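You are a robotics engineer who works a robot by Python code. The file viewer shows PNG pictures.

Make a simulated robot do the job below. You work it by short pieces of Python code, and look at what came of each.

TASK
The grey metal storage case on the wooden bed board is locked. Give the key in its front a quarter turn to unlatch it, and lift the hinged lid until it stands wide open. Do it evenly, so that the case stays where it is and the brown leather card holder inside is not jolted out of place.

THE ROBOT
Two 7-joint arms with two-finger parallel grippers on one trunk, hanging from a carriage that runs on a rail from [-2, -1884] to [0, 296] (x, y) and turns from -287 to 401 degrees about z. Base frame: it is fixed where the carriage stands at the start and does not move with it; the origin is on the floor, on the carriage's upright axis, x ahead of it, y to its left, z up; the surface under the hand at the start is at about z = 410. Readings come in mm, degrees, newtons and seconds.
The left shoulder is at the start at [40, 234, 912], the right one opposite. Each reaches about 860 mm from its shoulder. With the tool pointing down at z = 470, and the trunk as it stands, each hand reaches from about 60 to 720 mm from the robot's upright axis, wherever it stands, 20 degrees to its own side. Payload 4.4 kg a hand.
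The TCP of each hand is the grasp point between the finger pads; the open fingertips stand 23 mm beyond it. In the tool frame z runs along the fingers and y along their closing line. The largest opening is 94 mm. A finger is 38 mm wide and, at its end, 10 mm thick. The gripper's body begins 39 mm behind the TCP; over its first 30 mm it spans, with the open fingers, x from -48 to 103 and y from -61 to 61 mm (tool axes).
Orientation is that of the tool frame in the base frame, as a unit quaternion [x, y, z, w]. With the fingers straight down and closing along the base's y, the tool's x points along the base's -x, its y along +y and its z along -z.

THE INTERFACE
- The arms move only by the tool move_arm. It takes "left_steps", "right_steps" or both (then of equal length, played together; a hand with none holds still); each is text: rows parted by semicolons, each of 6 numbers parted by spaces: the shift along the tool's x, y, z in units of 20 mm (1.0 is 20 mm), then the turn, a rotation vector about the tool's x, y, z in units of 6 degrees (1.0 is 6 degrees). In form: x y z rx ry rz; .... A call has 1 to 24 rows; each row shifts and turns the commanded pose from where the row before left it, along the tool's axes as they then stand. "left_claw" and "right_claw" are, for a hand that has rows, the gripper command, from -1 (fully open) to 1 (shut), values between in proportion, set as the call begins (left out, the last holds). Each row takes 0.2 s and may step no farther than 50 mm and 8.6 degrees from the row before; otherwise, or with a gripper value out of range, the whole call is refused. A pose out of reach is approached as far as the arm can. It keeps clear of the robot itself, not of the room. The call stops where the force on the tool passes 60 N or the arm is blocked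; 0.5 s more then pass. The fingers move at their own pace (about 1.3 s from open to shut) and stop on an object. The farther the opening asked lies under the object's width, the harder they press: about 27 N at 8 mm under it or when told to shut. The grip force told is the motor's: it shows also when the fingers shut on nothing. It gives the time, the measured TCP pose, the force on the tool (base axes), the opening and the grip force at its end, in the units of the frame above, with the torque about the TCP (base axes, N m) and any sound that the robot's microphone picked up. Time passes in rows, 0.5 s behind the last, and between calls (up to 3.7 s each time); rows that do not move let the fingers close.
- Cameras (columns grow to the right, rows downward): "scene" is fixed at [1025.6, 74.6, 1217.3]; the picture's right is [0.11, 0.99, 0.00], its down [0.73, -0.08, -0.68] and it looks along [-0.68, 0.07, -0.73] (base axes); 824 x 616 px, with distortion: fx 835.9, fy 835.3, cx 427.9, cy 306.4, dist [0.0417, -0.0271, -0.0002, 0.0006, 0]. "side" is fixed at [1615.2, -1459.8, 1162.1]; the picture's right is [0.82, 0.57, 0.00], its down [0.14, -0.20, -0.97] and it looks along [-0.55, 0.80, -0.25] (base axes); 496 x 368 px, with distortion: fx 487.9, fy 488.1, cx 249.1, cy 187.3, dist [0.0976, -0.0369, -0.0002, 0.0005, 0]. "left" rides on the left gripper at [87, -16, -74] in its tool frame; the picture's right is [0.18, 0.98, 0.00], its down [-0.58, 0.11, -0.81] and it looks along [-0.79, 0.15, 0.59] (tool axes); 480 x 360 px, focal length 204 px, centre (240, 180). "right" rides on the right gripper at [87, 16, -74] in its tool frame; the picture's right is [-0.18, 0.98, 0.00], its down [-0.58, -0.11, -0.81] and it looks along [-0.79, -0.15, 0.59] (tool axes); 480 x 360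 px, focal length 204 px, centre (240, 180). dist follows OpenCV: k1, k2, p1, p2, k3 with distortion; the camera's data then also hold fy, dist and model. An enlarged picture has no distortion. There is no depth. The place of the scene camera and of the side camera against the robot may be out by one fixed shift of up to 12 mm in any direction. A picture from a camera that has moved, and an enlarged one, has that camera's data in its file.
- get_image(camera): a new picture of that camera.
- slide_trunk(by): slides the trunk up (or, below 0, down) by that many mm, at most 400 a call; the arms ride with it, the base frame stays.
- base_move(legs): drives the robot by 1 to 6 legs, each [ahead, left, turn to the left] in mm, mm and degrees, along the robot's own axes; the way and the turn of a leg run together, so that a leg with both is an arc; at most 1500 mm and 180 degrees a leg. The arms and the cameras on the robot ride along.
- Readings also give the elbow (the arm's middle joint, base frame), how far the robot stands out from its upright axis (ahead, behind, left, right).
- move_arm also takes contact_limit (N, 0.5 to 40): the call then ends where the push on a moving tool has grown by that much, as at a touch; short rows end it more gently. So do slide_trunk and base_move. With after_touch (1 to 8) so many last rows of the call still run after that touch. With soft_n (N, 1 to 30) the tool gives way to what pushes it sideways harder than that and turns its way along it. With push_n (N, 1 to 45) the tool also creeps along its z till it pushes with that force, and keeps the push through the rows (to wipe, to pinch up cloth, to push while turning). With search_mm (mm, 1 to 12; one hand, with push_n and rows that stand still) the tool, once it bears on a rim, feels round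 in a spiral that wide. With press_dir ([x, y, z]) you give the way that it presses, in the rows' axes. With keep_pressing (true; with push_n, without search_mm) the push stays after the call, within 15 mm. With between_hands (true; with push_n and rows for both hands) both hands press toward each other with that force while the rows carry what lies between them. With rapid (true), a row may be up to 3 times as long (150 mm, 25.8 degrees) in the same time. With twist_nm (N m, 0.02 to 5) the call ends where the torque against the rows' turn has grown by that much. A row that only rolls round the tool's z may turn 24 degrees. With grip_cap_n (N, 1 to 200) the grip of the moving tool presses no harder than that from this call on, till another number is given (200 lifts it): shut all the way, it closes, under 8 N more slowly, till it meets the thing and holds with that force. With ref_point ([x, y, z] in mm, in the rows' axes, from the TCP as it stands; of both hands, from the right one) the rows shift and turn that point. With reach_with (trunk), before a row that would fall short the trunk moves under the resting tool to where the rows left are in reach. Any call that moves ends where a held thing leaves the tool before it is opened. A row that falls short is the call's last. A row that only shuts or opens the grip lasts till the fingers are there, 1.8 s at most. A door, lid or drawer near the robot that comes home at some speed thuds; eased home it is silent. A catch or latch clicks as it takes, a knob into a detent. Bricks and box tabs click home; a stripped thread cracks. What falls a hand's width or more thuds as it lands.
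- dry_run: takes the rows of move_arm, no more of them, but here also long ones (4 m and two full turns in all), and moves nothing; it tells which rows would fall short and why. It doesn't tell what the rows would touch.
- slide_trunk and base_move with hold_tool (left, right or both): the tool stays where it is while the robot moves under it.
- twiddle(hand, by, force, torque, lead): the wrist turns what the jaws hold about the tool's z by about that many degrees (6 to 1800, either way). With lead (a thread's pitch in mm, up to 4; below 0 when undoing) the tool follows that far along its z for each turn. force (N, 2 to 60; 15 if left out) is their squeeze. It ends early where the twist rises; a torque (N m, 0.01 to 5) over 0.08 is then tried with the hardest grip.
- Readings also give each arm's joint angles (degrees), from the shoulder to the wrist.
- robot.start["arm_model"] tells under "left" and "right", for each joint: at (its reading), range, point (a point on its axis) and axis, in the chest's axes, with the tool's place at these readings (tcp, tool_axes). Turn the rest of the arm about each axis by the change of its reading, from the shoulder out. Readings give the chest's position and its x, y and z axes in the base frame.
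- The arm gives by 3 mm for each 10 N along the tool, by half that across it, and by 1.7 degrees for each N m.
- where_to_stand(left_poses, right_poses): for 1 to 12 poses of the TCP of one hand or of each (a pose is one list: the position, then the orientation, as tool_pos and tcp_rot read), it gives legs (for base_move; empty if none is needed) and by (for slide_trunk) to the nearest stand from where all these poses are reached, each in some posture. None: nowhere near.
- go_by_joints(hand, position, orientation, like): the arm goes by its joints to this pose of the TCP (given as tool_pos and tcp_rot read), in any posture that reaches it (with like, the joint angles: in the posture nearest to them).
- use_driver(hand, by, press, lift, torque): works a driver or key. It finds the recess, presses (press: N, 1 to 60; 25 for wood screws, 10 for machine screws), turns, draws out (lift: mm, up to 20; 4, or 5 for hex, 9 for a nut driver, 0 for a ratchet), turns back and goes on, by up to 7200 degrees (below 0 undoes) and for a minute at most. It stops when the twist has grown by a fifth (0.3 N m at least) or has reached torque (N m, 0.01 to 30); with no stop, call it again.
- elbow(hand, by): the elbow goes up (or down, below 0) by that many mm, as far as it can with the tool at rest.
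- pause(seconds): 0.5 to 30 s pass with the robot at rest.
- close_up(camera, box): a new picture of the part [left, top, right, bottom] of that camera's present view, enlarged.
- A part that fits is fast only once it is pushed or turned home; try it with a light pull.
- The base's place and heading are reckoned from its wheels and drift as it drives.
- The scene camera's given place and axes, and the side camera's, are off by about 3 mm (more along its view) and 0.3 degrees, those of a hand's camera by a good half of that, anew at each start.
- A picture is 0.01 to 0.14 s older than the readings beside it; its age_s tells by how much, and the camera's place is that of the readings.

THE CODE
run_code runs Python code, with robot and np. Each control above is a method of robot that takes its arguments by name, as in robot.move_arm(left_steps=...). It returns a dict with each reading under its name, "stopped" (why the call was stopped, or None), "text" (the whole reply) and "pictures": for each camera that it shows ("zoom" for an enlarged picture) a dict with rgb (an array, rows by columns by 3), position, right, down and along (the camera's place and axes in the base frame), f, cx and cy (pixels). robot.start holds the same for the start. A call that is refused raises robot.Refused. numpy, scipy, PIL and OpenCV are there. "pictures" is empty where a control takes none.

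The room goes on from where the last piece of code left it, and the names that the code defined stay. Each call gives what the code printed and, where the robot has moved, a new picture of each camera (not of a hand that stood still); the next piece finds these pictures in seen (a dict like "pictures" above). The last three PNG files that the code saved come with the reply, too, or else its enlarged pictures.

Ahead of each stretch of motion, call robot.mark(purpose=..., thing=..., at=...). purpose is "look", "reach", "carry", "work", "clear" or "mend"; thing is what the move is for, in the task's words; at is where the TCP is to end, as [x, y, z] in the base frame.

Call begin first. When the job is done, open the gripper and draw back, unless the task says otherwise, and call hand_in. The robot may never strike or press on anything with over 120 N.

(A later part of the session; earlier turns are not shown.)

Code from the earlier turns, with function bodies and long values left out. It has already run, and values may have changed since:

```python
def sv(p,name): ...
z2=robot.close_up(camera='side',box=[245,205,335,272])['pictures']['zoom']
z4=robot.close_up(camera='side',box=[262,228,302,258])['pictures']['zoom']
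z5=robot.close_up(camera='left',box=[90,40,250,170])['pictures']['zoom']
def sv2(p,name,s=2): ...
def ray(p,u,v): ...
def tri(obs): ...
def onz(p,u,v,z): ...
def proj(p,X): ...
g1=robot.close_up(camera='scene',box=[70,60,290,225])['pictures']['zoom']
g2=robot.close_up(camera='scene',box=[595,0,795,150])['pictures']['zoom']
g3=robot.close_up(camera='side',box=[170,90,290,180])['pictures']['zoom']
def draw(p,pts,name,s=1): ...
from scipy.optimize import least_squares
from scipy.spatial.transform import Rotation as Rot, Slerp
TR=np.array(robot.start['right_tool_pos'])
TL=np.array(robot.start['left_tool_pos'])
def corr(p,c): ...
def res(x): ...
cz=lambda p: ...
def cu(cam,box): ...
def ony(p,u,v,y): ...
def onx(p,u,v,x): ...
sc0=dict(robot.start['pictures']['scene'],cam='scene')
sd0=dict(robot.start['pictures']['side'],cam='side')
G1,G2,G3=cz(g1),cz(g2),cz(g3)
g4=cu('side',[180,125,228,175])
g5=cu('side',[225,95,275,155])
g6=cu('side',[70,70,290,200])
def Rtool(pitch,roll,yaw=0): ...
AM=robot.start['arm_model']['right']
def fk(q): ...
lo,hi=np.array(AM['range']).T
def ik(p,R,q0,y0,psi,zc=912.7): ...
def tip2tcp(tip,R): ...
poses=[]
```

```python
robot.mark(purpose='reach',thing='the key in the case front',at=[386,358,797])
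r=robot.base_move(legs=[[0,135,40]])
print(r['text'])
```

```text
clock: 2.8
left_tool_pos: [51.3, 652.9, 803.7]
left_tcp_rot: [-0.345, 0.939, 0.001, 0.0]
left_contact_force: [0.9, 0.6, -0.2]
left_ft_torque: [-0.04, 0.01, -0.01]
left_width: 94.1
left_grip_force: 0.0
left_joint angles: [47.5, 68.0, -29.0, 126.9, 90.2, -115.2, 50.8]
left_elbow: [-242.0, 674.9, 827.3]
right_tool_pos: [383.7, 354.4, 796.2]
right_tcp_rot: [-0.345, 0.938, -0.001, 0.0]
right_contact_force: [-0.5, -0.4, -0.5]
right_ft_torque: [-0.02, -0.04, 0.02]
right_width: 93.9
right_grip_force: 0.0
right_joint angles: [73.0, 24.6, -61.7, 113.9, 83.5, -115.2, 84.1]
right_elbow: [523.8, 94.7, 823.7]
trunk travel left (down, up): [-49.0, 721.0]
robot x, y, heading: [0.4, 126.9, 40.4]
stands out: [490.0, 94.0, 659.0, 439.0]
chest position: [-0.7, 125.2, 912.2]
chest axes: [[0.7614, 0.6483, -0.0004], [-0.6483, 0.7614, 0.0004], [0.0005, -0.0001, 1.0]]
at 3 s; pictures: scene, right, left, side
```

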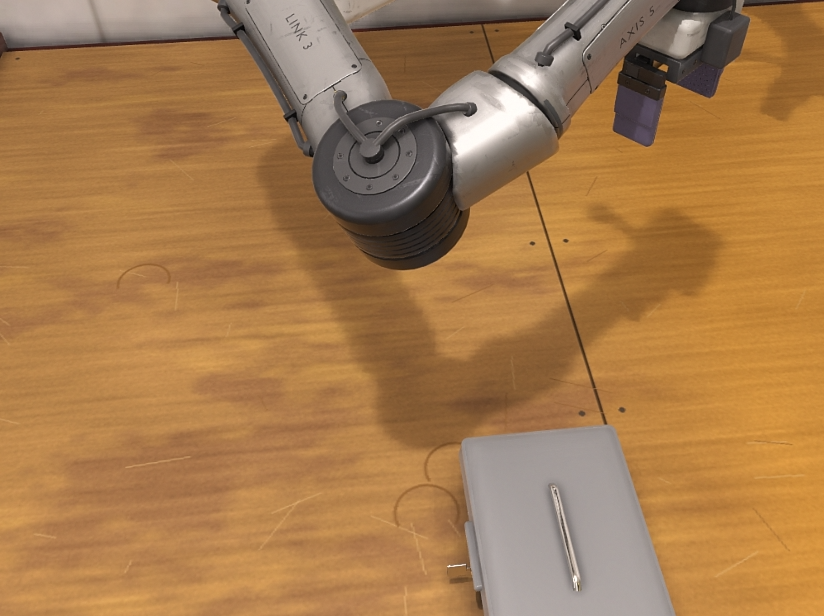

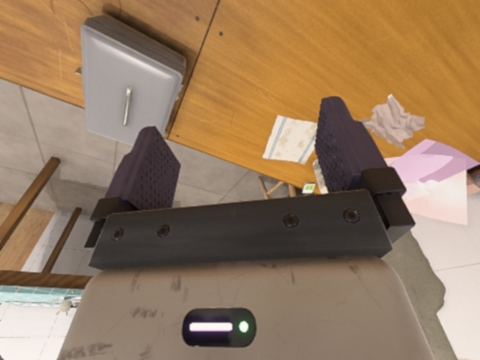

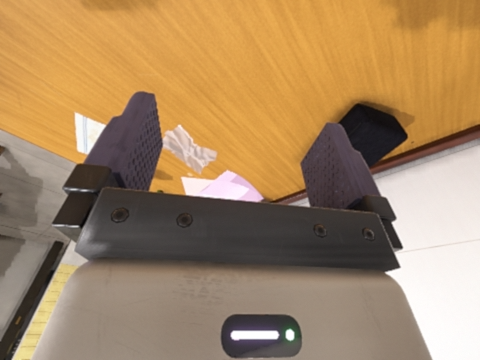

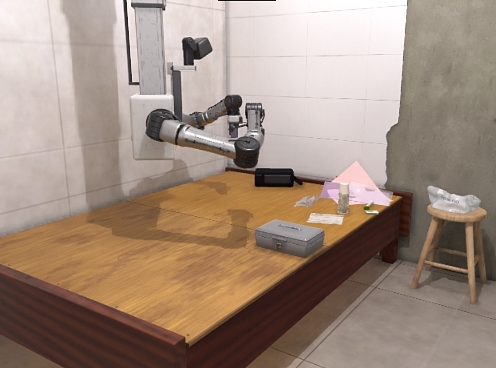

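```python
z7=cu('right',[55,5,255,155]); sv2(z7,'a.png')
def pose(r): return np.array(r['right_tool_pos'],float),Rot.from_quat(r['right_tcp_rot'])
def rows(start,path):
    p,R=start;out=[];mx=[0,0]
    for q,Q in path:
        d=R.inv().apply(np.array(q)-p);w=np.degrees((R.inv()*Q).as_rotvec())
        mx=[max(mx[0],np.linalg.norm(d)),max(mx[1],np.linalg.norm(w))]
        out.append(' '.join('%.4f'%v for v in np.r_[d/20,w/6]));p,R=np.array(q),Q
    print('max step',np.round(mx,1),len(out))
    return '; '.join(out)
def ease(n,a=3,b=3):
    v=np.ones(n)
    for i in range(a): v[i]=min(v[i],(i+1)/(a+1))
    for i in range(b): v[-1-i]=min(v[-1-i],(i+1)/(b+1))
    s=np.cumsum(v)/v.sum();s[-1]=1;return s
cur=pose(r)
Rk=Rtool(28,0)
pre=tip2tcp([650,135,442],Rk)-Rk.apply([0,0,40])
sl=Slerp([0,1],Rot.concatenate([cur[1],Rk]))
c1=np.array([500,210,690.]);c2=np.array([645,50,560.])
path=[((1-s)**3*cur[0]+3*s*(1-s)**2*c1+3*s*s*(1-s)*c2+s**3*pre,sl(s)) for s in ease(21,2,4)]
for p,R in path[8:]: print(p.round(),(p+R.apply([0,0,23])).round())
st=rows(cur,path)
print(robot.dry_run(right_steps=st)['text'])
# slot model: width the bow needs between the pads
gy,gz,gx=np.meshgrid(np.linspace(0,17.5,71),np.linspace(-10,10,41),[-1.25,1.25]);bow=np.c_[gx.ravel(),gy.ravel(),gz.ravel()]
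def need(pitch,roll,key,d):
    L=Rtool(pitch,roll).inv().apply(Rot.from_euler('y',key,degrees=True).apply(bow)-[0,d,0]);L=L[L[:,2]<0]
    return L[:,1].min(),L[:,1].max()
for roll in(0,20,40,60,80,90,100,110):
    ks=[k for k in range(-40,140) if np.ptp(need(28,-roll,-k,10))<=10]
    print(roll,ks[0],np.round(need(28,-roll,-ks[0],10),1))
```

```text
[541. 171. 646.] [533. 180. 627.]
[559. 152. 627.] [551. 163. 609.]
[575. 134. 608.] [567. 147. 591.]
[591. 119. 590.] [583. 133. 573.]
[605. 106. 571.] [598. 121. 556.]
[617.  94. 553.] [611. 111. 539.]
[628.  86. 536.] [623. 103. 522.]
[637.  80. 519.] [632.  98. 506.]
[643.  76. 503.] [640.  96. 490.]
[647.  76. 490.] [645.  96. 478.]
[649.  77. 481.] [648.  97. 469.]
[650.  78. 475.] [649.  99. 464.]
[650.  79. 472.] [650. 100. 461.]
max step [36.5  7.7] 21
every row is in reach
0 -22 [-4.9  4.9]
20 3 [-5.3  4.6]
40 28 [-5.6  4.1]
60 51 [-6.1  3.6]
80 72 [-6.8  3.2]
90 82 [-7.   2.9]
100 92 [-7.1  2.6]
110 101 [-7.3  2.7]
at 3 s; pictures: scene, side, a.png
```

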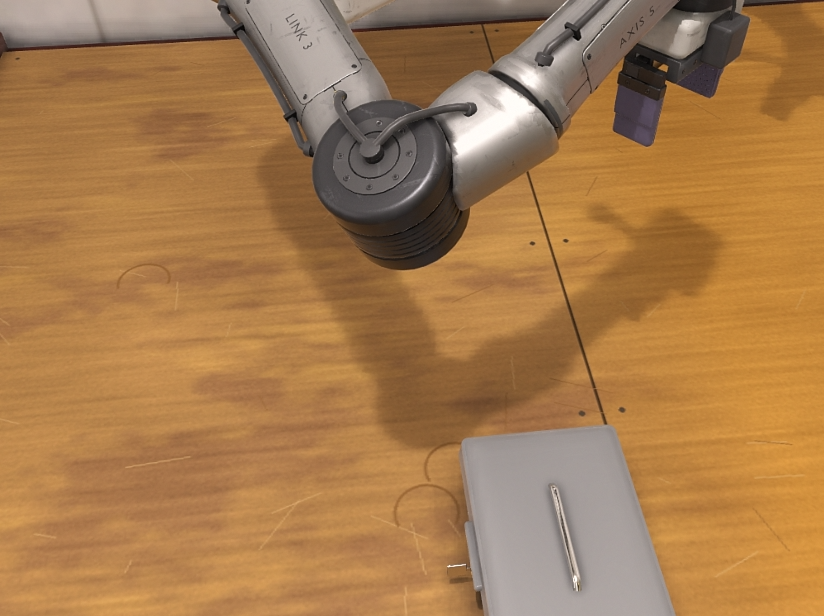

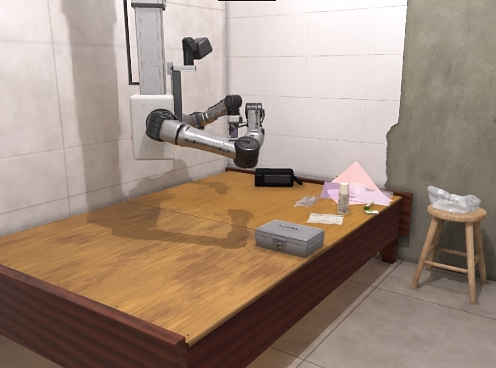

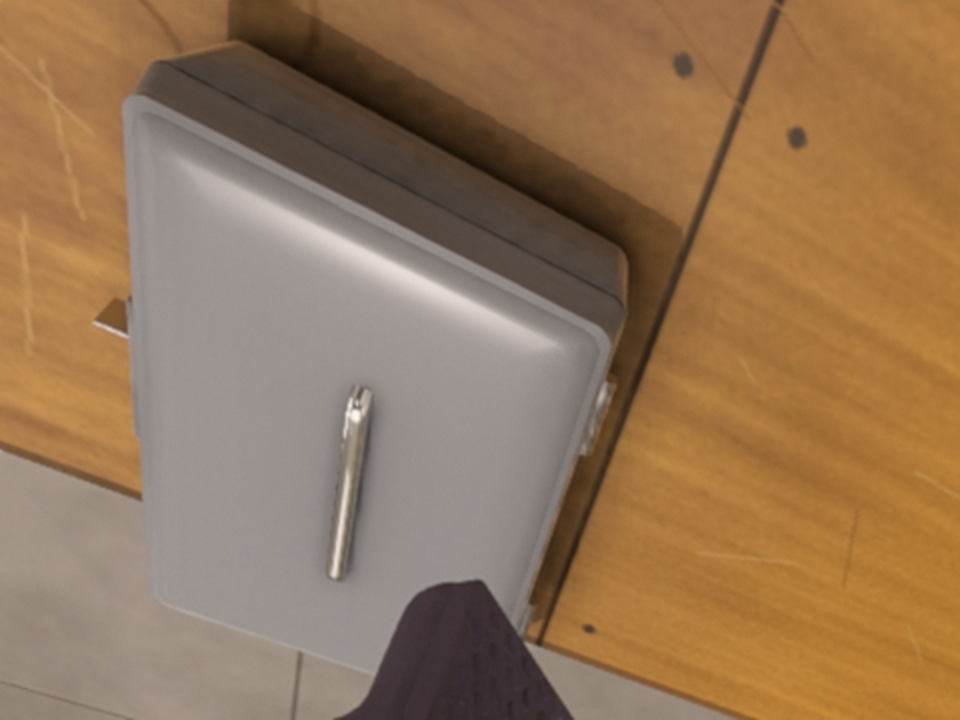

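```python
pre=tip2tcp([650,102,451],Rk)
c2=np.array([645,45,550.])
path=[((1-s)**3*cur[0]+3*s*(1-s)**2*c1+3*s*s*(1-s)*c2+s**3*pre,sl(s)) for s in ease(22,2,4)]
robot.mark(purpose='reach',thing='the key in the case front',at=[float(v) for v in pre])
claw=lambda w:1-2*w/94
r=robot.move_arm(right_steps=rows(cur,path),right_claw=claw(10))
cmd=path[-1]
def show(r):
    p,R=pose(r)
    print('stopped',r['stopped']);print('\n'.join(l for l in r['text'].split('\n') if not l.startswith(('left_','stands','chest axes','trunk'))))
    print('tip',(p+R.apply([0,0,23])).round(1),'err vs cmd',(p-cmd[0]).round(1),np.degrees((R*cmd[1].inv()).as_rotvec()).round(2))
show(r)
```

```text
max step [34.9  7.3] 22
stopped None
clock: 7.6
right_tool_pos: [650.1, 83.9, 461.1]
right_tcp_rot: [0.607, 0.604, 0.365, -0.365]
right_contact_force: [0.7, 0.2, 0.7]
right_ft_torque: [-0.02, -0.01, -0.01]
right_width: 8.8
right_grip_force: 0.1
right_joint angles: [7.7, 57.8, -32.3, 73.1, 141.4, -42.0, 77.6]
right_elbow: [425.2, -226.9, 705.1]
right joints allow a turn about the tool's z of: [100.0, -260.0]
robot x, y, heading: [0.4, 126.9, 40.4]
chest position: [-2.1, 125.3, 910.7]
tip [650.2 104.2 450.4] err vs cmd [ 0.1  2.2 -0.7] [ 0.16  0.13 -0.21]
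at 8 s; pictures: scene, right, side
```

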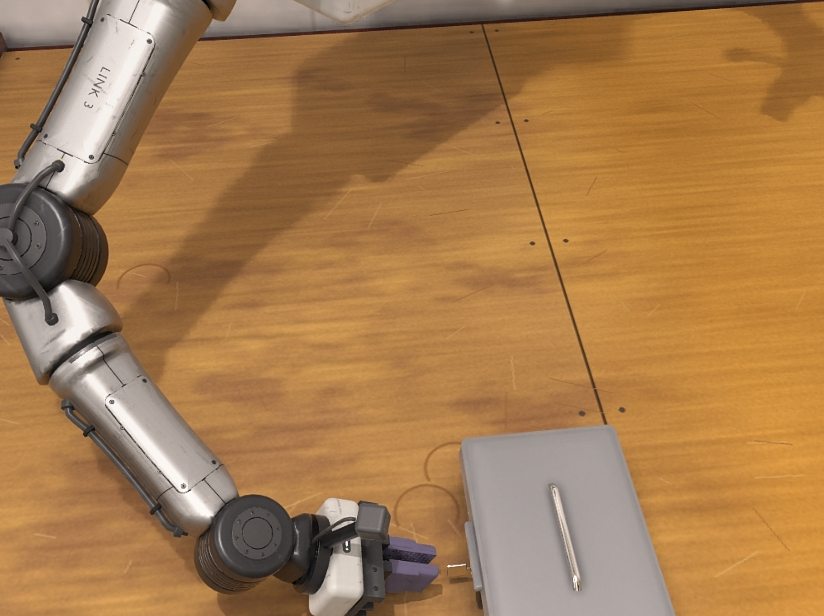

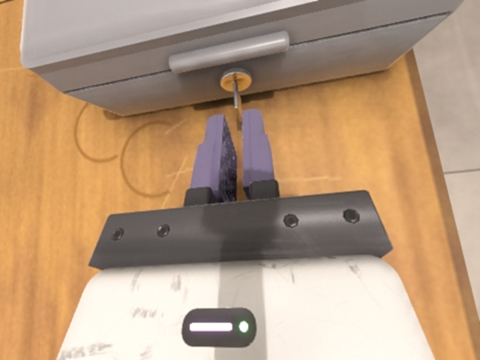

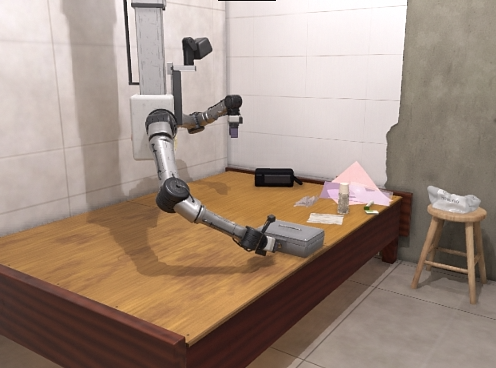

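```python
h1=cu('right',[155,20,315,140]);s1=cu('scene',[380,520,508,616]);d1=cu('side',[240,215,304,263])
cur=pose(r);w=r['right_width']
def fpts(cur,w): return [cur[0]+cur[1].apply([x,y,23]) for x in(-19,19) for y in(-w/2,w/2)]
key=[[649.6,124,452],[649.8,124.4,431.7],[649.9,141.1,452]]
draw(cz(h1),fpts(cur,w)+key,'a.png',2);draw(cz(s1),fpts(cur,w)+key,'b.png');draw(cz(d1),fpts(cur,w)+key,'c.png',2)
print(h1['position'],h1['f'])
```

```text
[666.3  59.9 573. ] 612.3
at 8 s; pictures: a.png, b.png, c.png
```

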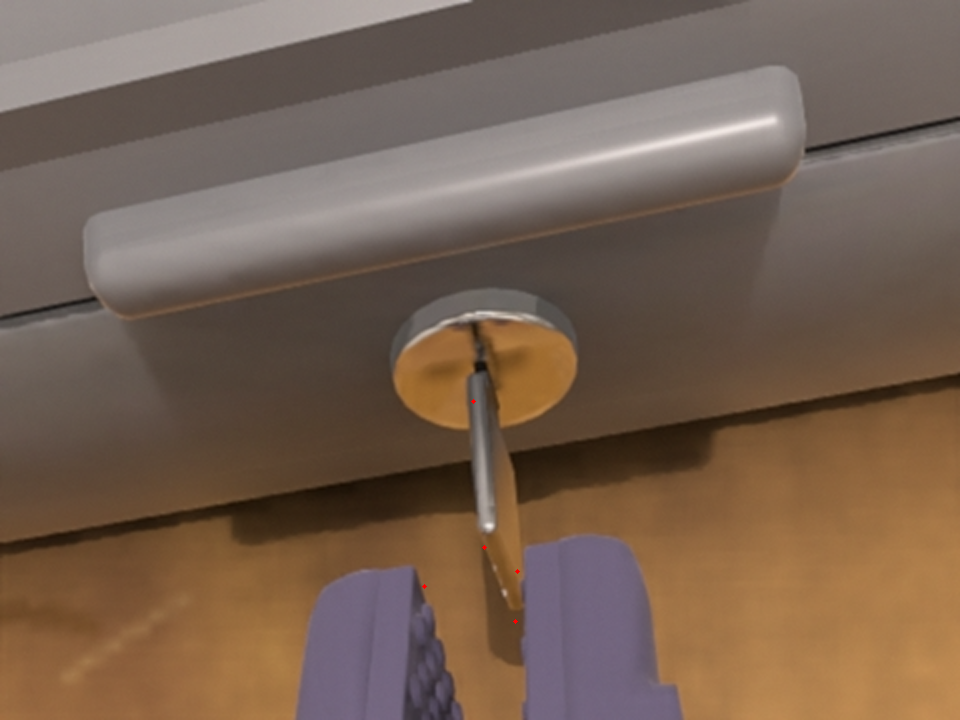

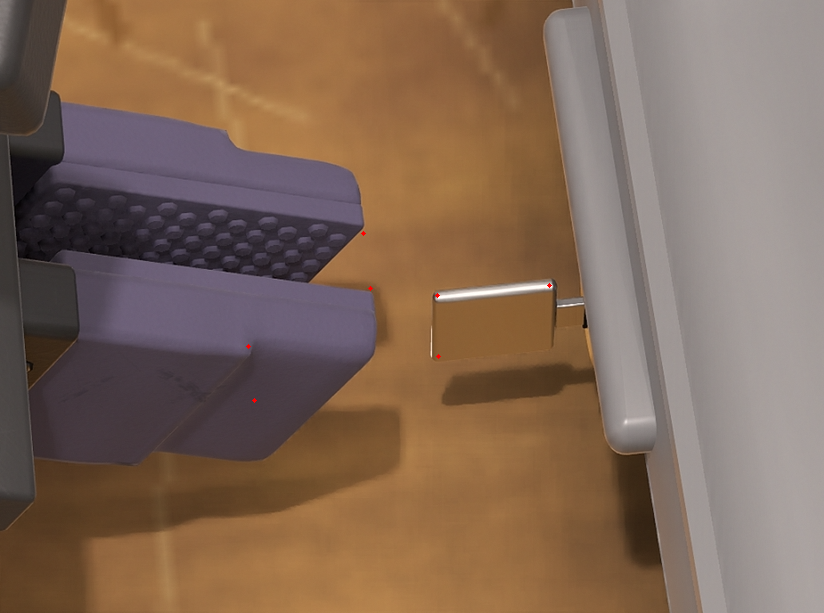

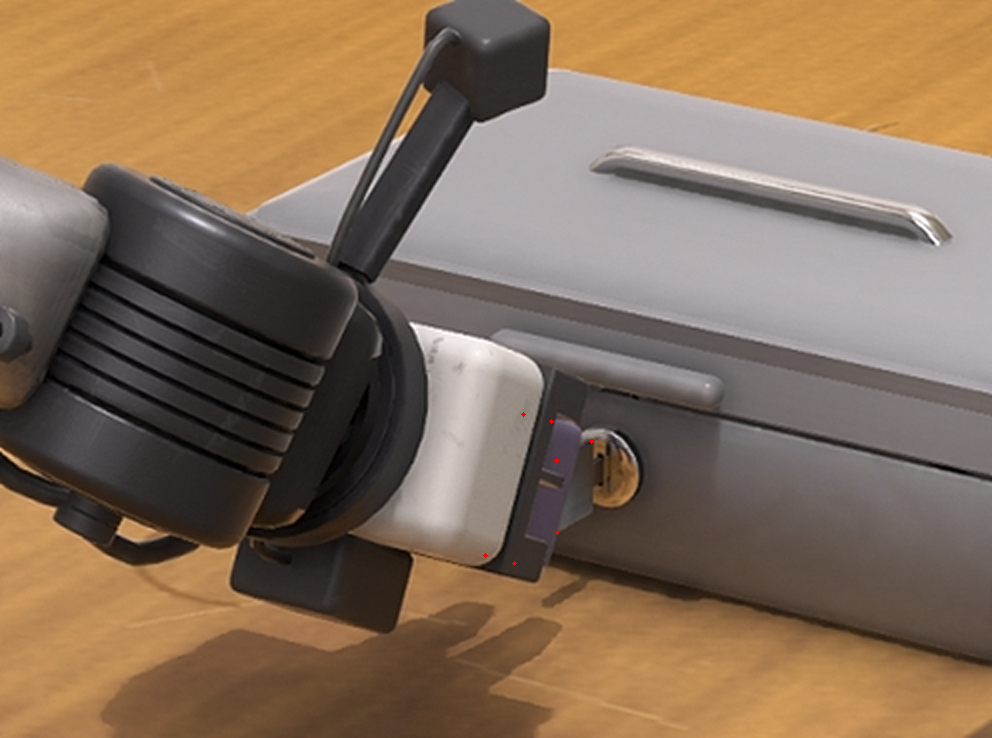

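```python
KEY=np.array([650.0,123.5,442.0])
def keypose(roll,pitch=25,d=10,w=8.8):
    R=Rtool(pitch,roll);sg=-1 if roll<0 else 1
    ks=[k for k in np.arange(0,130,.5) if np.ptp(need(pitch,roll,sg*k,d))<=w]
    k=ks[0];mid=np.mean(need(pitch,roll,sg*k,d))
    return (tip2tcp(KEY+[0,d,0]+R.apply([0,mid,0]),R),R),k
def line(a,b,ss):
    sl=Slerp([0,1],Rot.concatenate([a[1],b[1]]));return [(a[0]+(b[0]-a[0])*s,sl(s)) for s in ss]
cur=pose(r);goal=keypose(0)[0]
path=line(cur,goal,ease(8,1,2))
robot.mark(purpose='reach',thing='the key in the case front',at=[float(v) for v in goal[0]])
r=robot.move_arm(right_steps=rows(cur,path),contact_limit=3)
cmd=path[-1];show(r)
h2=cu('right',[170,70,290,160]);s2=cu('scene',[380,520,508,616])
draw(cz(h2),fpts(pose(r),w)+key,'a.png',2);draw(cz(s2),fpts(pose(r),w)+key,'b.png')
```

```text
max step [4.7 0.4] 8
stopped None
clock: 9.8
right_tool_pos: [649.3, 113.0, 453.5]
right_tcp_rot: [0.596, 0.597, 0.377, -0.382]
right_contact_force: [-0.2, -0.6, 0.2]
right_ft_torque: [-0.02, -0.01, 0.0]
right_width: 8.8
right_grip_force: 0.0
right_joint angles: [10.6, 53.4, -32.6, 69.9, 140.4, -43.1, 76.6]
right_elbow: [422.8, -204.2, 687.1]
right joints allow a turn about the tool's z of: [110.0, -260.0]
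robot x, y, heading: [0.4, 126.9, 40.4]
chest position: [-2.2, 125.4, 910.7]
tip [649.1 133.8 443.8] err vs cmd [-0.7  0.3  1.8] [-0.07  0.3   0.29]
at 10 s; pictures: scene, right, side, a.png, b.png
```

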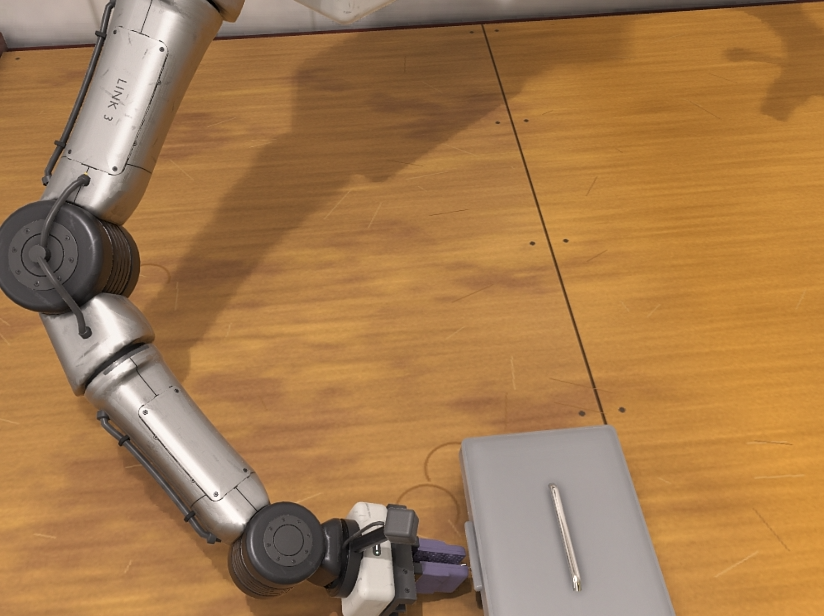

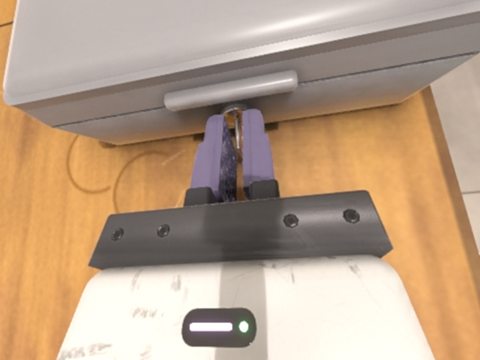

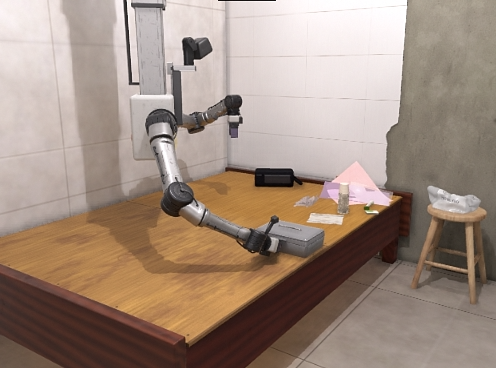

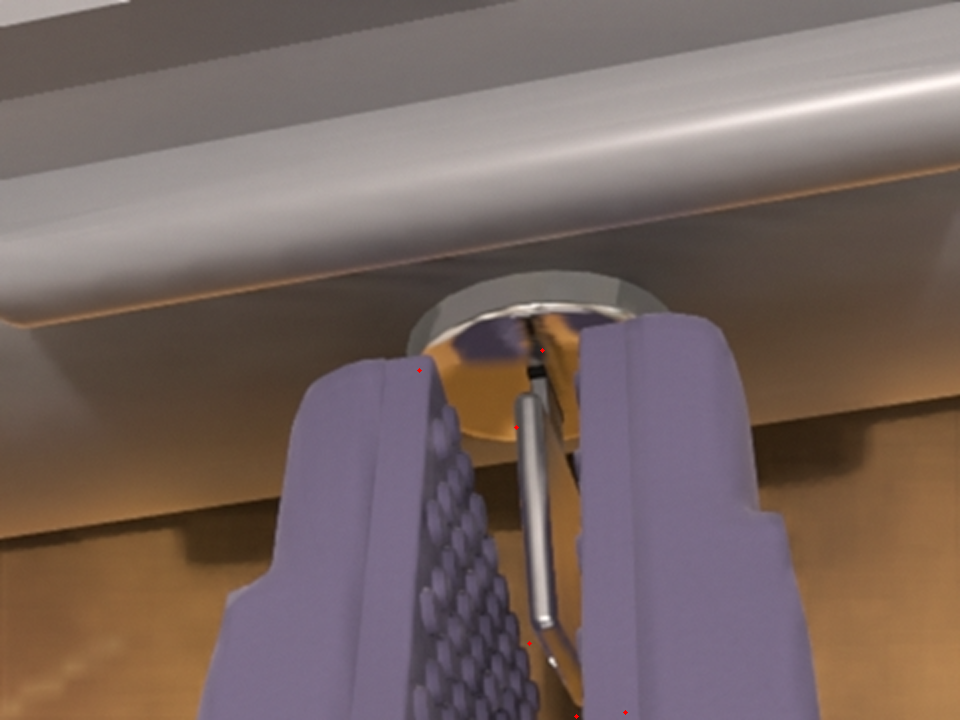

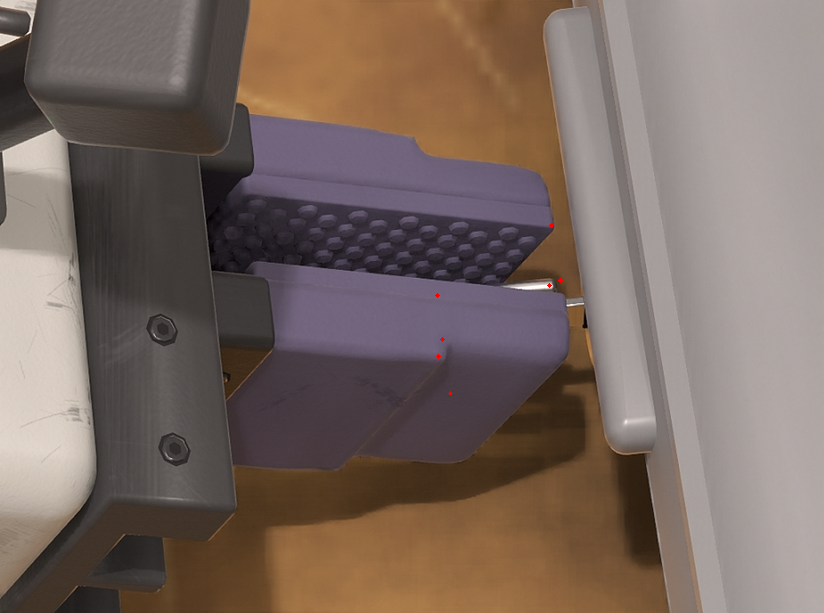

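```python
st=(cmd[0]+[0.3,0,0.7],cmd[1])
path=[keypose(-a)[0] for a in(4,9,14,17,19.5,21.5,23.5,25.5,27.5,29.5,31.5,33.5,36)]
robot.mark(purpose='work',thing='the key in the case front',at=[float(v) for v in path[-1][0]])
r=robot.move_arm(right_steps=rows(st,path),twist_nm=0.15)
cmd=path[-1];show(r)
h2=cu('right',[170,70,290,160]);s2=cu('scene',[380,520,508,616])
draw(cz(h2),[],'a.png',2);draw(cz(s2),fpts(pose(r),w)+key,'b.png')
```

```text
max step [0.8 5. ] 13
stopped None
clock: 12.9
right_tool_pos: [650.3, 111.9, 451.9]
right_tcp_rot: [0.382, 0.752, 0.479, -0.245]
right_contact_force: [0.6, 0.3, 1.0]
right_ft_torque: [0.05, -0.02, -0.05]
right_width: 9.6
right_grip_force: 0.6
right_joint angles: [7.6, 50.1, -24.6, 69.9, 132.3, -45.7, 44.3]
right_elbow: [407.5, -200.1, 668.3]
right joints allow a turn about the tool's z of: [140.0, -220.0]
robot x, y, heading: [0.4, 126.9, 40.4]
chest position: [-2.1, 125.1, 910.7]
tip [650.2 132.8 442.2] err vs cmd [ 0.9 -0.6  0.6] [0.07 0.02 0.15]
at 13 s; pictures: scene, right, side, a.png, b.png
```

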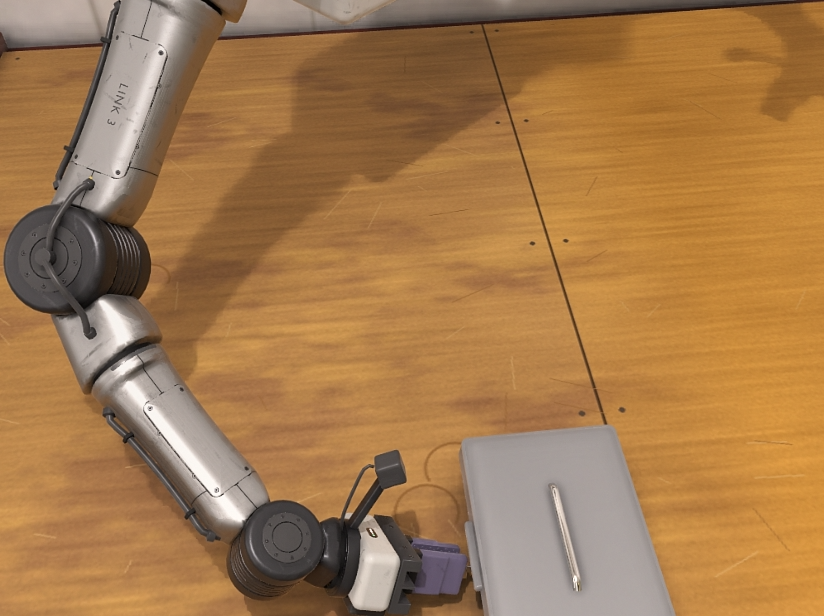

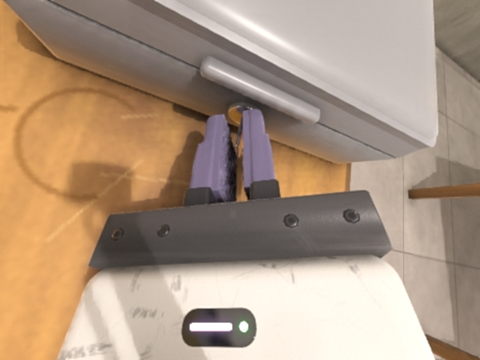

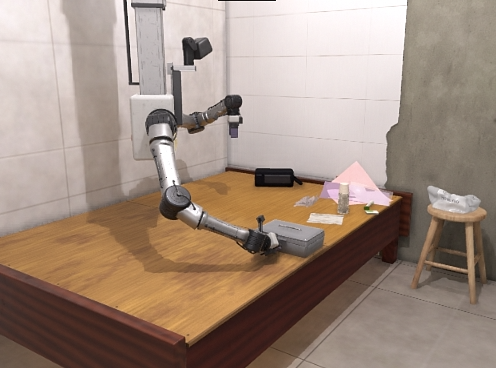

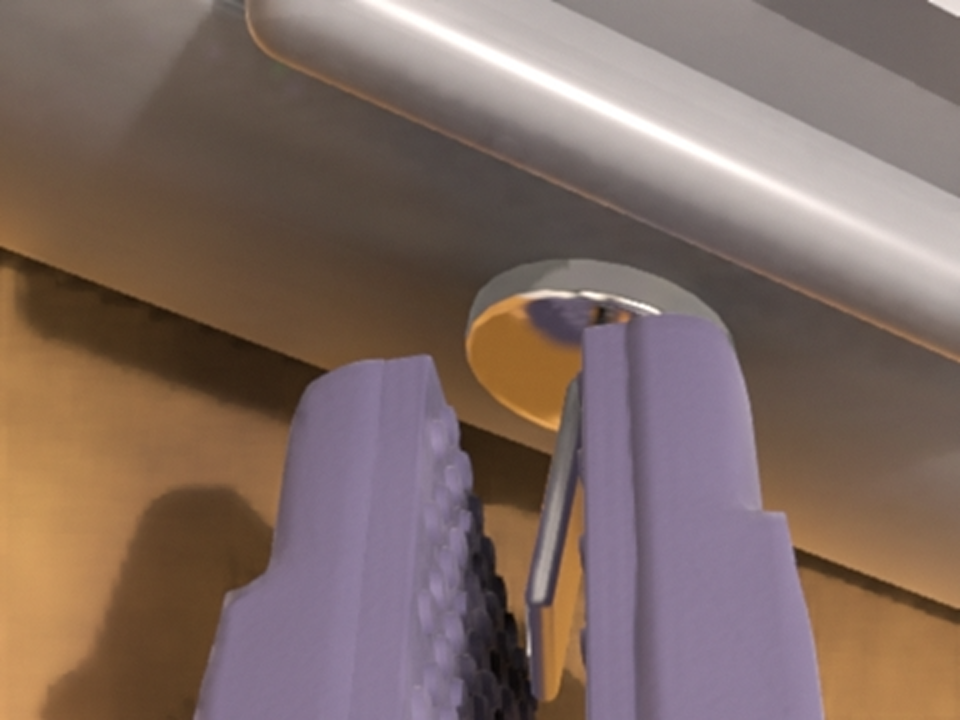

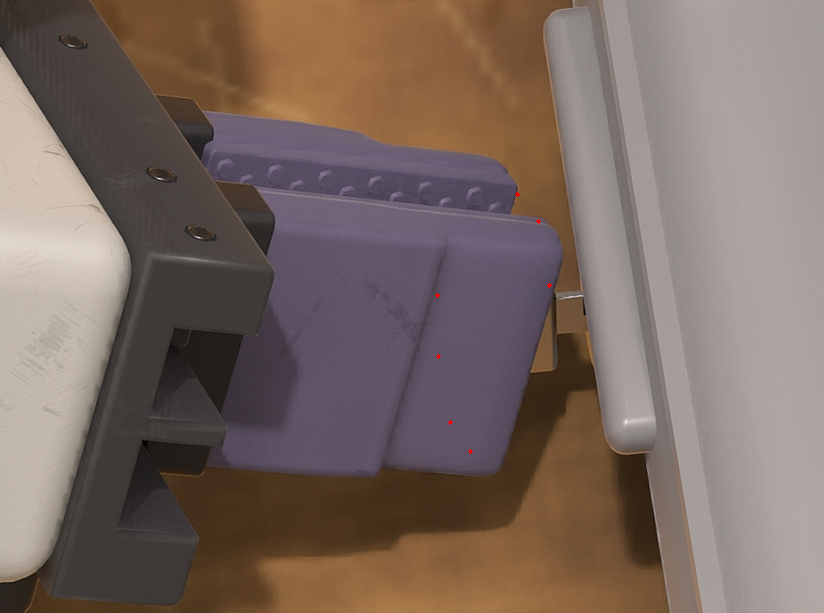

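```python
st=(cmd[0]+[0.3,0,0.3],cmd[1])
kp=[keypose(-a,w=9.3) for a in(39,44,50,56,62,68,74,79,83.5,87,90,92.5,94.5,96)]
print([k for _,k in kp])
path=[p for p,_ in kp]
robot.mark(purpose='work',thing='the key in the case front',at=[float(v) for v in path[-1][0]])
r=robot.move_arm(right_steps=rows(st,path),twist_nm=0.2)
cmd=path[-1];show(r)
h2=cu('right',[170,70,290,160]);s2=cu('scene',[380,520,508,616]);d2=cu('side',[240,215,304,263])
draw(cz(h2),[],'a.png',2);draw(cz(s2),fpts(pose(r),w)+key,'b.png');draw(cz(d2),[],'c.png',2)
```

```text
[np.float64(27.0), np.float64(33.0), np.float64(40.0), np.float64(46.5), np.float64(53.5), np.float64(60.0), np.float64(66.0), np.float64(71.5), np.float64(76.0), np.float64(79.5), np.float64(82.5), np.float64(85.0), np.float64(87.0), np.float64(88.5)]
max step [0.5 6. ] 14
stopped None
clock: 15.9
right_tool_pos: [650.0, 111.5, 451.2]
right_tcp_rot: [-0.045, 0.843, 0.536, 0.026]
right_contact_force: [-0.3, -0.4, -0.1]
right_ft_torque: [0.02, 0.03, 0.0]
right_width: 9.8
right_grip_force: 1.7
right_joint angles: [5.2, 45.2, -14.8, 69.5, 121.6, -50.7, -11.1]
right_elbow: [390.7, -190.0, 647.6]
right joints allow a turn about the tool's z of: [200.0, -160.0]
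robot x, y, heading: [0.4, 126.9, 40.4]
chest position: [-2.2, 125.2, 910.8]
tip [649.9 132.3 441.4] err vs cmd [-0.2 -0.3  1.3] [-0.11  0.15  0.21]
at 16 s; pictures: scene, right, side, a.png, b.png, c.png
```

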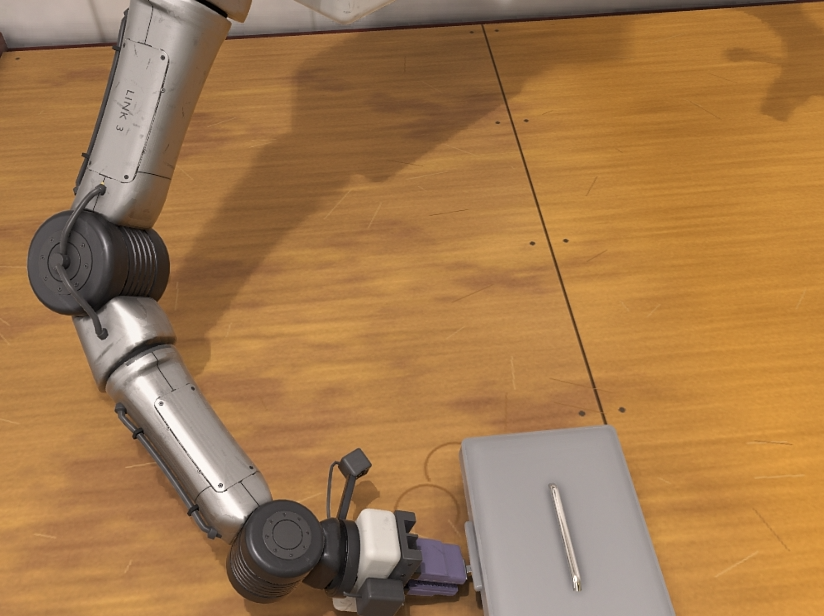

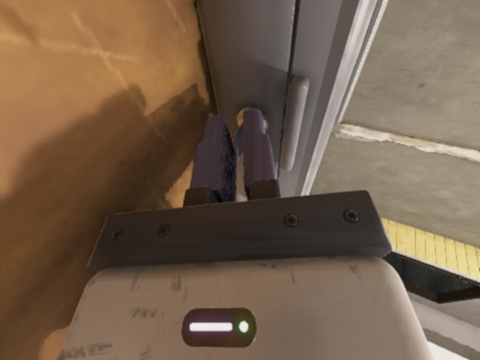

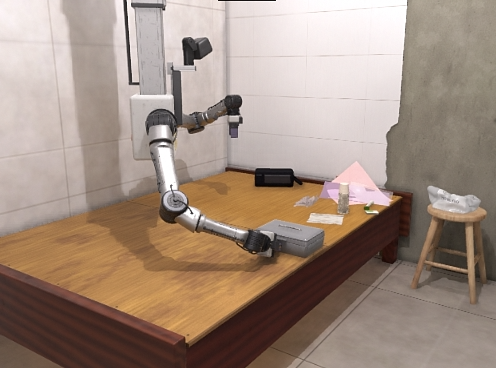

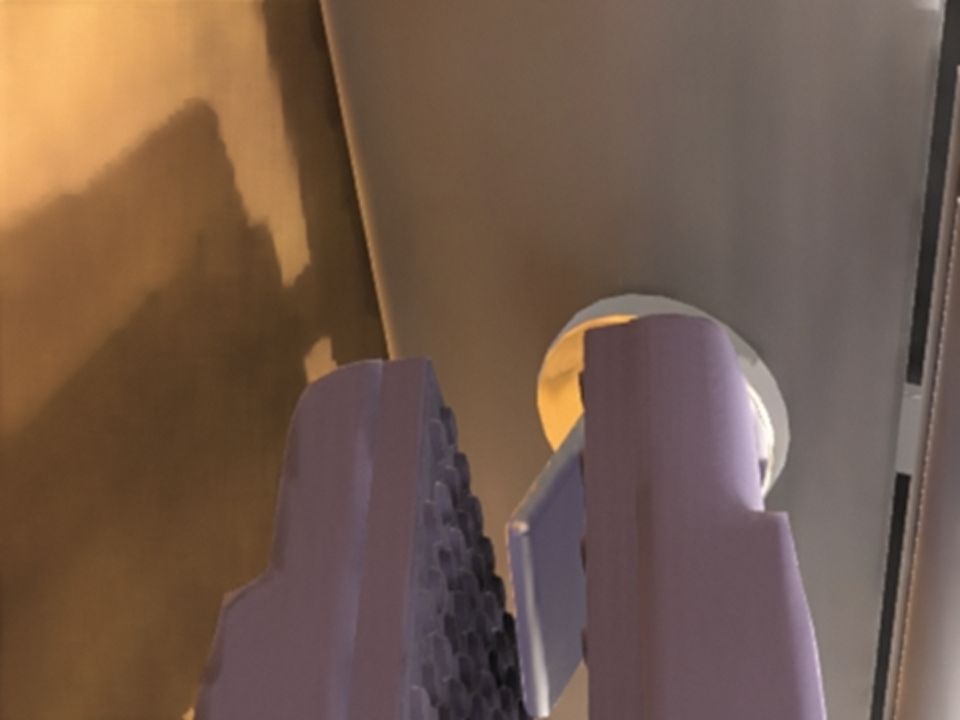

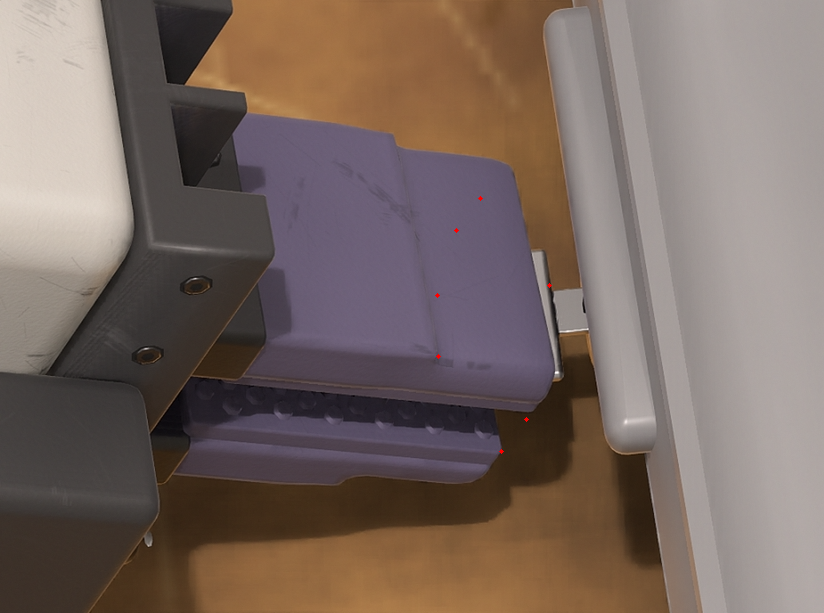

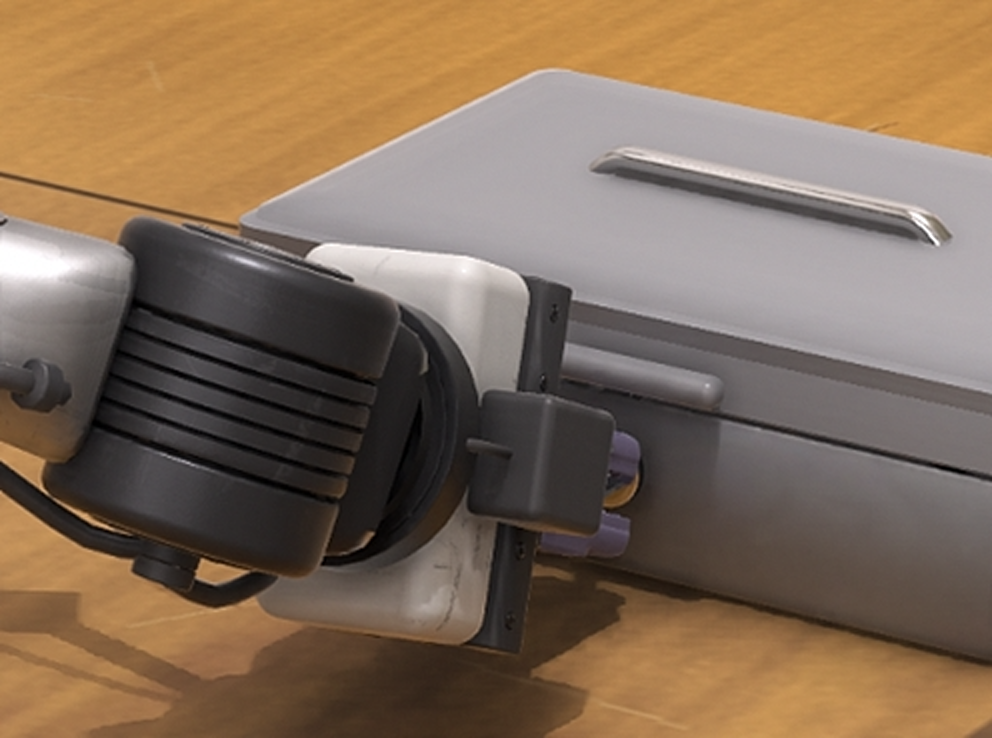

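```python
H2=cz(h2)
for yy in(123,124.5):
    a=ony(H2,518/2,527/2,yy);b=ony(H2,538/2,711/2,yy);print(a,b,'key angle',90+np.degrees(np.arctan2(b[2]-a[2],b[0]-a[0])))
h3=cu('right',[220,50,400,185]);H3=cz(h3)
lip=[[x,y,z] for x in(615,685) for y in(143,152) for z in(467,475)]+[[x,152,464] for x in(600,650,700)]+[[x,154,487] for x in(600,650,700)]
draw(H3,lip,'a.png',2);draw(cz(h1),lip,'b.png',2);draw(cz(z4),lip,'c.png',2)
print(H3['position'])
S2=cz(s2);print('lip front edge',onz(S2,544,35,471),onz(S2,607,425,471),'root',onz(S2,589,10,474),onz(S2,654,420,474))
# seam and hinges
Z5,Z2=cz(z5),cz(z2);Z7=cz(z7)
print('hinge near end',tri([(Z5,664/2,307/2),(Z7,607/2,383/2)]),onz(Z5,664/2,307/2,465),onz(Z5,661/2,386/2,465),onz(Z5,651/2,612/2,465),onz(Z7,606/2,384/2,465),onz(Z7,585/2,452/2,465))
print('seam',onx(Z5,215/2,134/2,526),onx(Z5,640/2,211/2,526),ony(Z2,70,166,152),ony(Z2,325,224,152))
```

```text
[638.7 123.  443.9] [657.9 123.  443.5] key angle 88.80651057601803
[640.2 124.5 443. ] [659.8 124.5 442.6] key angle 88.83086067209264
[562.0690567   48.06287901 488.99555521]
lip front edge [618.7 144.2 471. ] [681.4 144.6 471. ] root [616.9 151.3 474. ] [682.7 151.1 474. ]
hinge near end (array([568.8, 319.4, 453.4]), [0.5, 0.5]) [560.8 320.2 465. ] [597.6 320.6 465. ] [735.3 321.1 465. ] [562.8 319.  465. ] [599.1 320.2 465. ]
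seam [526.  161.2 460.9] [526.  309.4 460.8] [542.4 152.  463.2] [762.3 152.  463.8]
at 16 s; pictures: a.png, b.png, c.png
```

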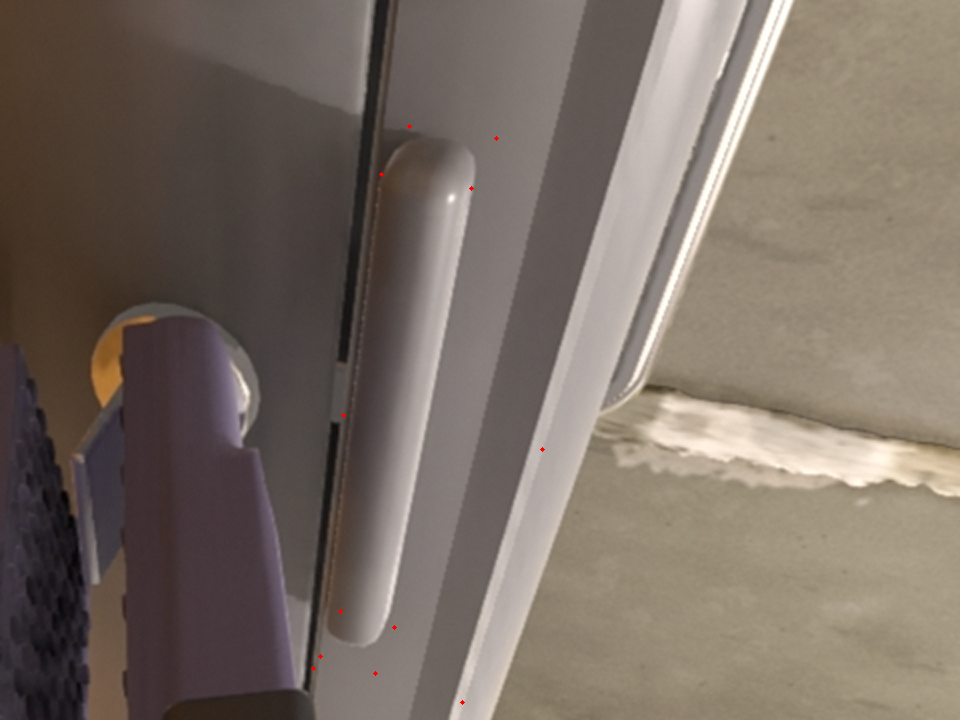

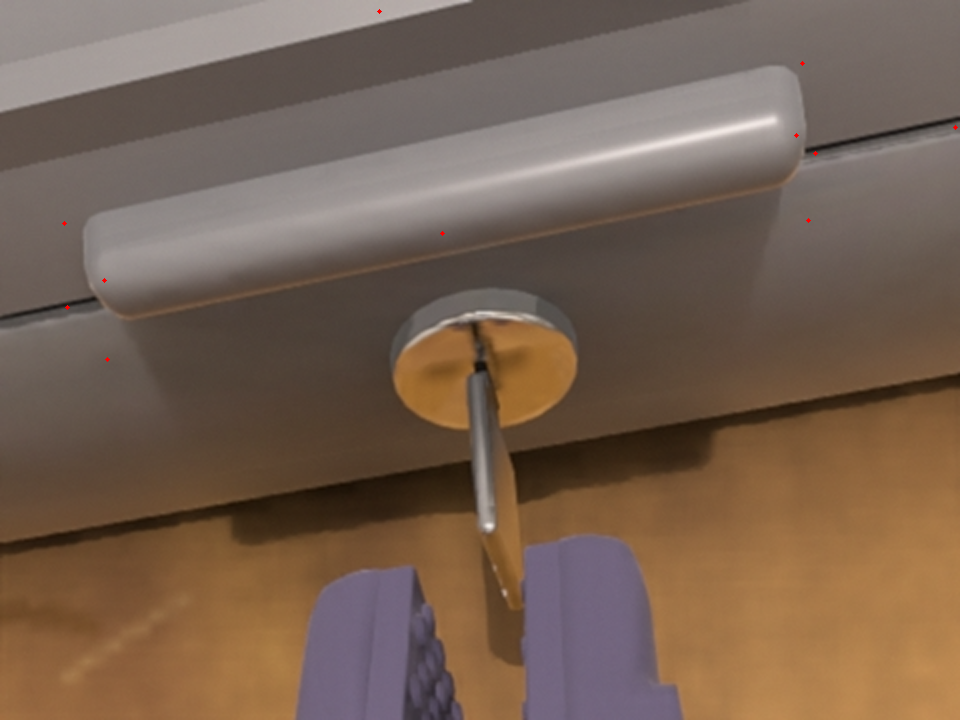

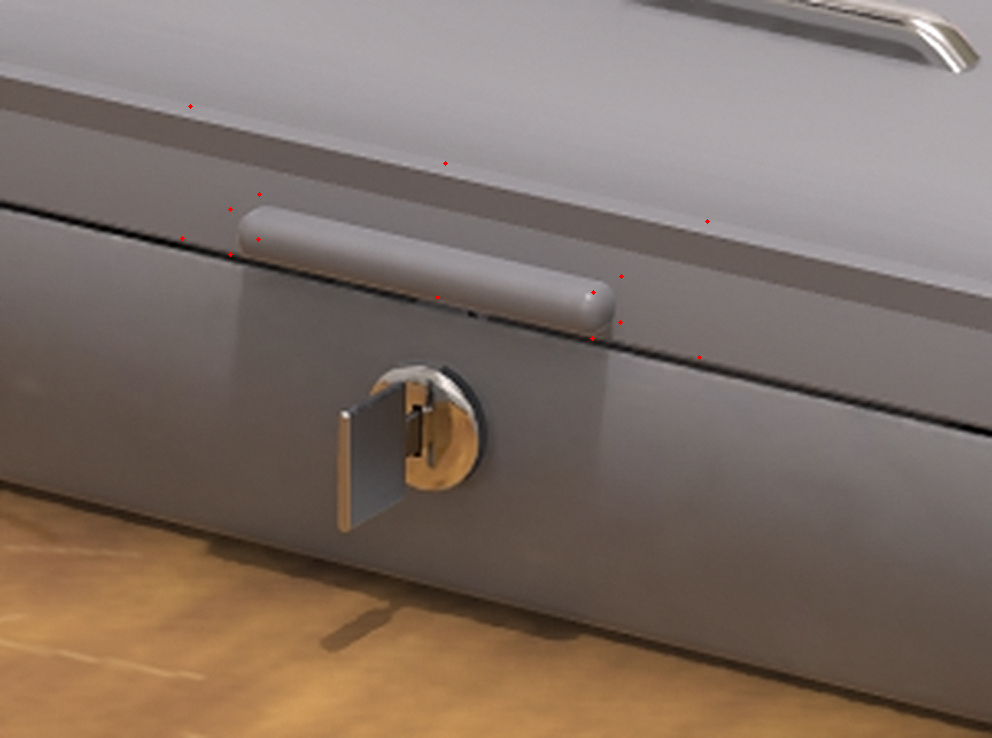

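```python
st=(cmd[0]+[0.1,-0.3,0.8],cmd[1])
way=[(131,441.5,25,-95.7),(127.5,443.2,25,-95),(122.5,445.8,24,-94),(118,450,22,-92.5),(116,456,19,-91),(117,462.5,15,-90),(121,467.5,11,-90),(127,470.3,7.5,-90),(134,470.8,5,-90),(140,470.8,4,-90),(144.5,470.8,4,-90),(147.8,470.8,4,-90),(149.6,470.8,4,-90)]
path=[(tip2tcp([650,y,z],Rtool(p,ro)),Rtool(p,ro)) for y,z,p,ro in way]
q=np.array(r['right_joint angles']);q,e,el=ik(*path[-1],q,125.2,40.4,910.8);print(q.round(),e,el)
robot.mark(purpose='reach',thing='the lip of the hinged lid',at=[float(v) for v in path[-1][0]])
r=robot.move_arm(right_steps=rows(st,path),right_claw=claw(15.5),contact_limit=4)
cmd=path[-1];show(r)
h2=cu('right',[170,70,290,160]);s2=cu('scene',[400,520,528,616]);d2=cu('side',[225,205,325,280])
draw(cz(h2),[],'a.png',2);draw(cz(s2),fpts(pose(r),r['right_width']),'b.png');draw(cz(d2),[],'c.png',2)
```

```text
[  6.  37.  -5.  62. 135. -63. -20.] 0.005422461070227447 [ 374.62784717 -153.87594263  613.7893378 ]
max step [6.9 4.1] 13
stopped None
clock: 19.2
right_tool_pos: [649.1, 127.0, 471.3]
right_tcp_rot: [-0.001, 0.731, 0.682, -0.003]
right_contact_force: [0.8, -1.0, -0.4]
right_ft_torque: [-0.01, 0.02, -0.02]
right_width: 15.5
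right_grip_force: 0.0
right_joint angles: [6.7, 36.7, -6.2, 61.1, 135.7, -63.3, -20.2]
right_elbow: [374.2, -153.2, 615.8]
right joints allow a turn about the tool's z of: [200.0, -160.0]
robot x, y, heading: [0.4, 126.9, 40.4]
chest position: [-2.2, 125.0, 911.0]
tip [649.  149.9 469.7] err vs cmd [-0.9  0.3 -1.1] [0.03 0.17 0.32]
at 19 s; pictures: scene, right, side, a.png, b.png, c.png
```

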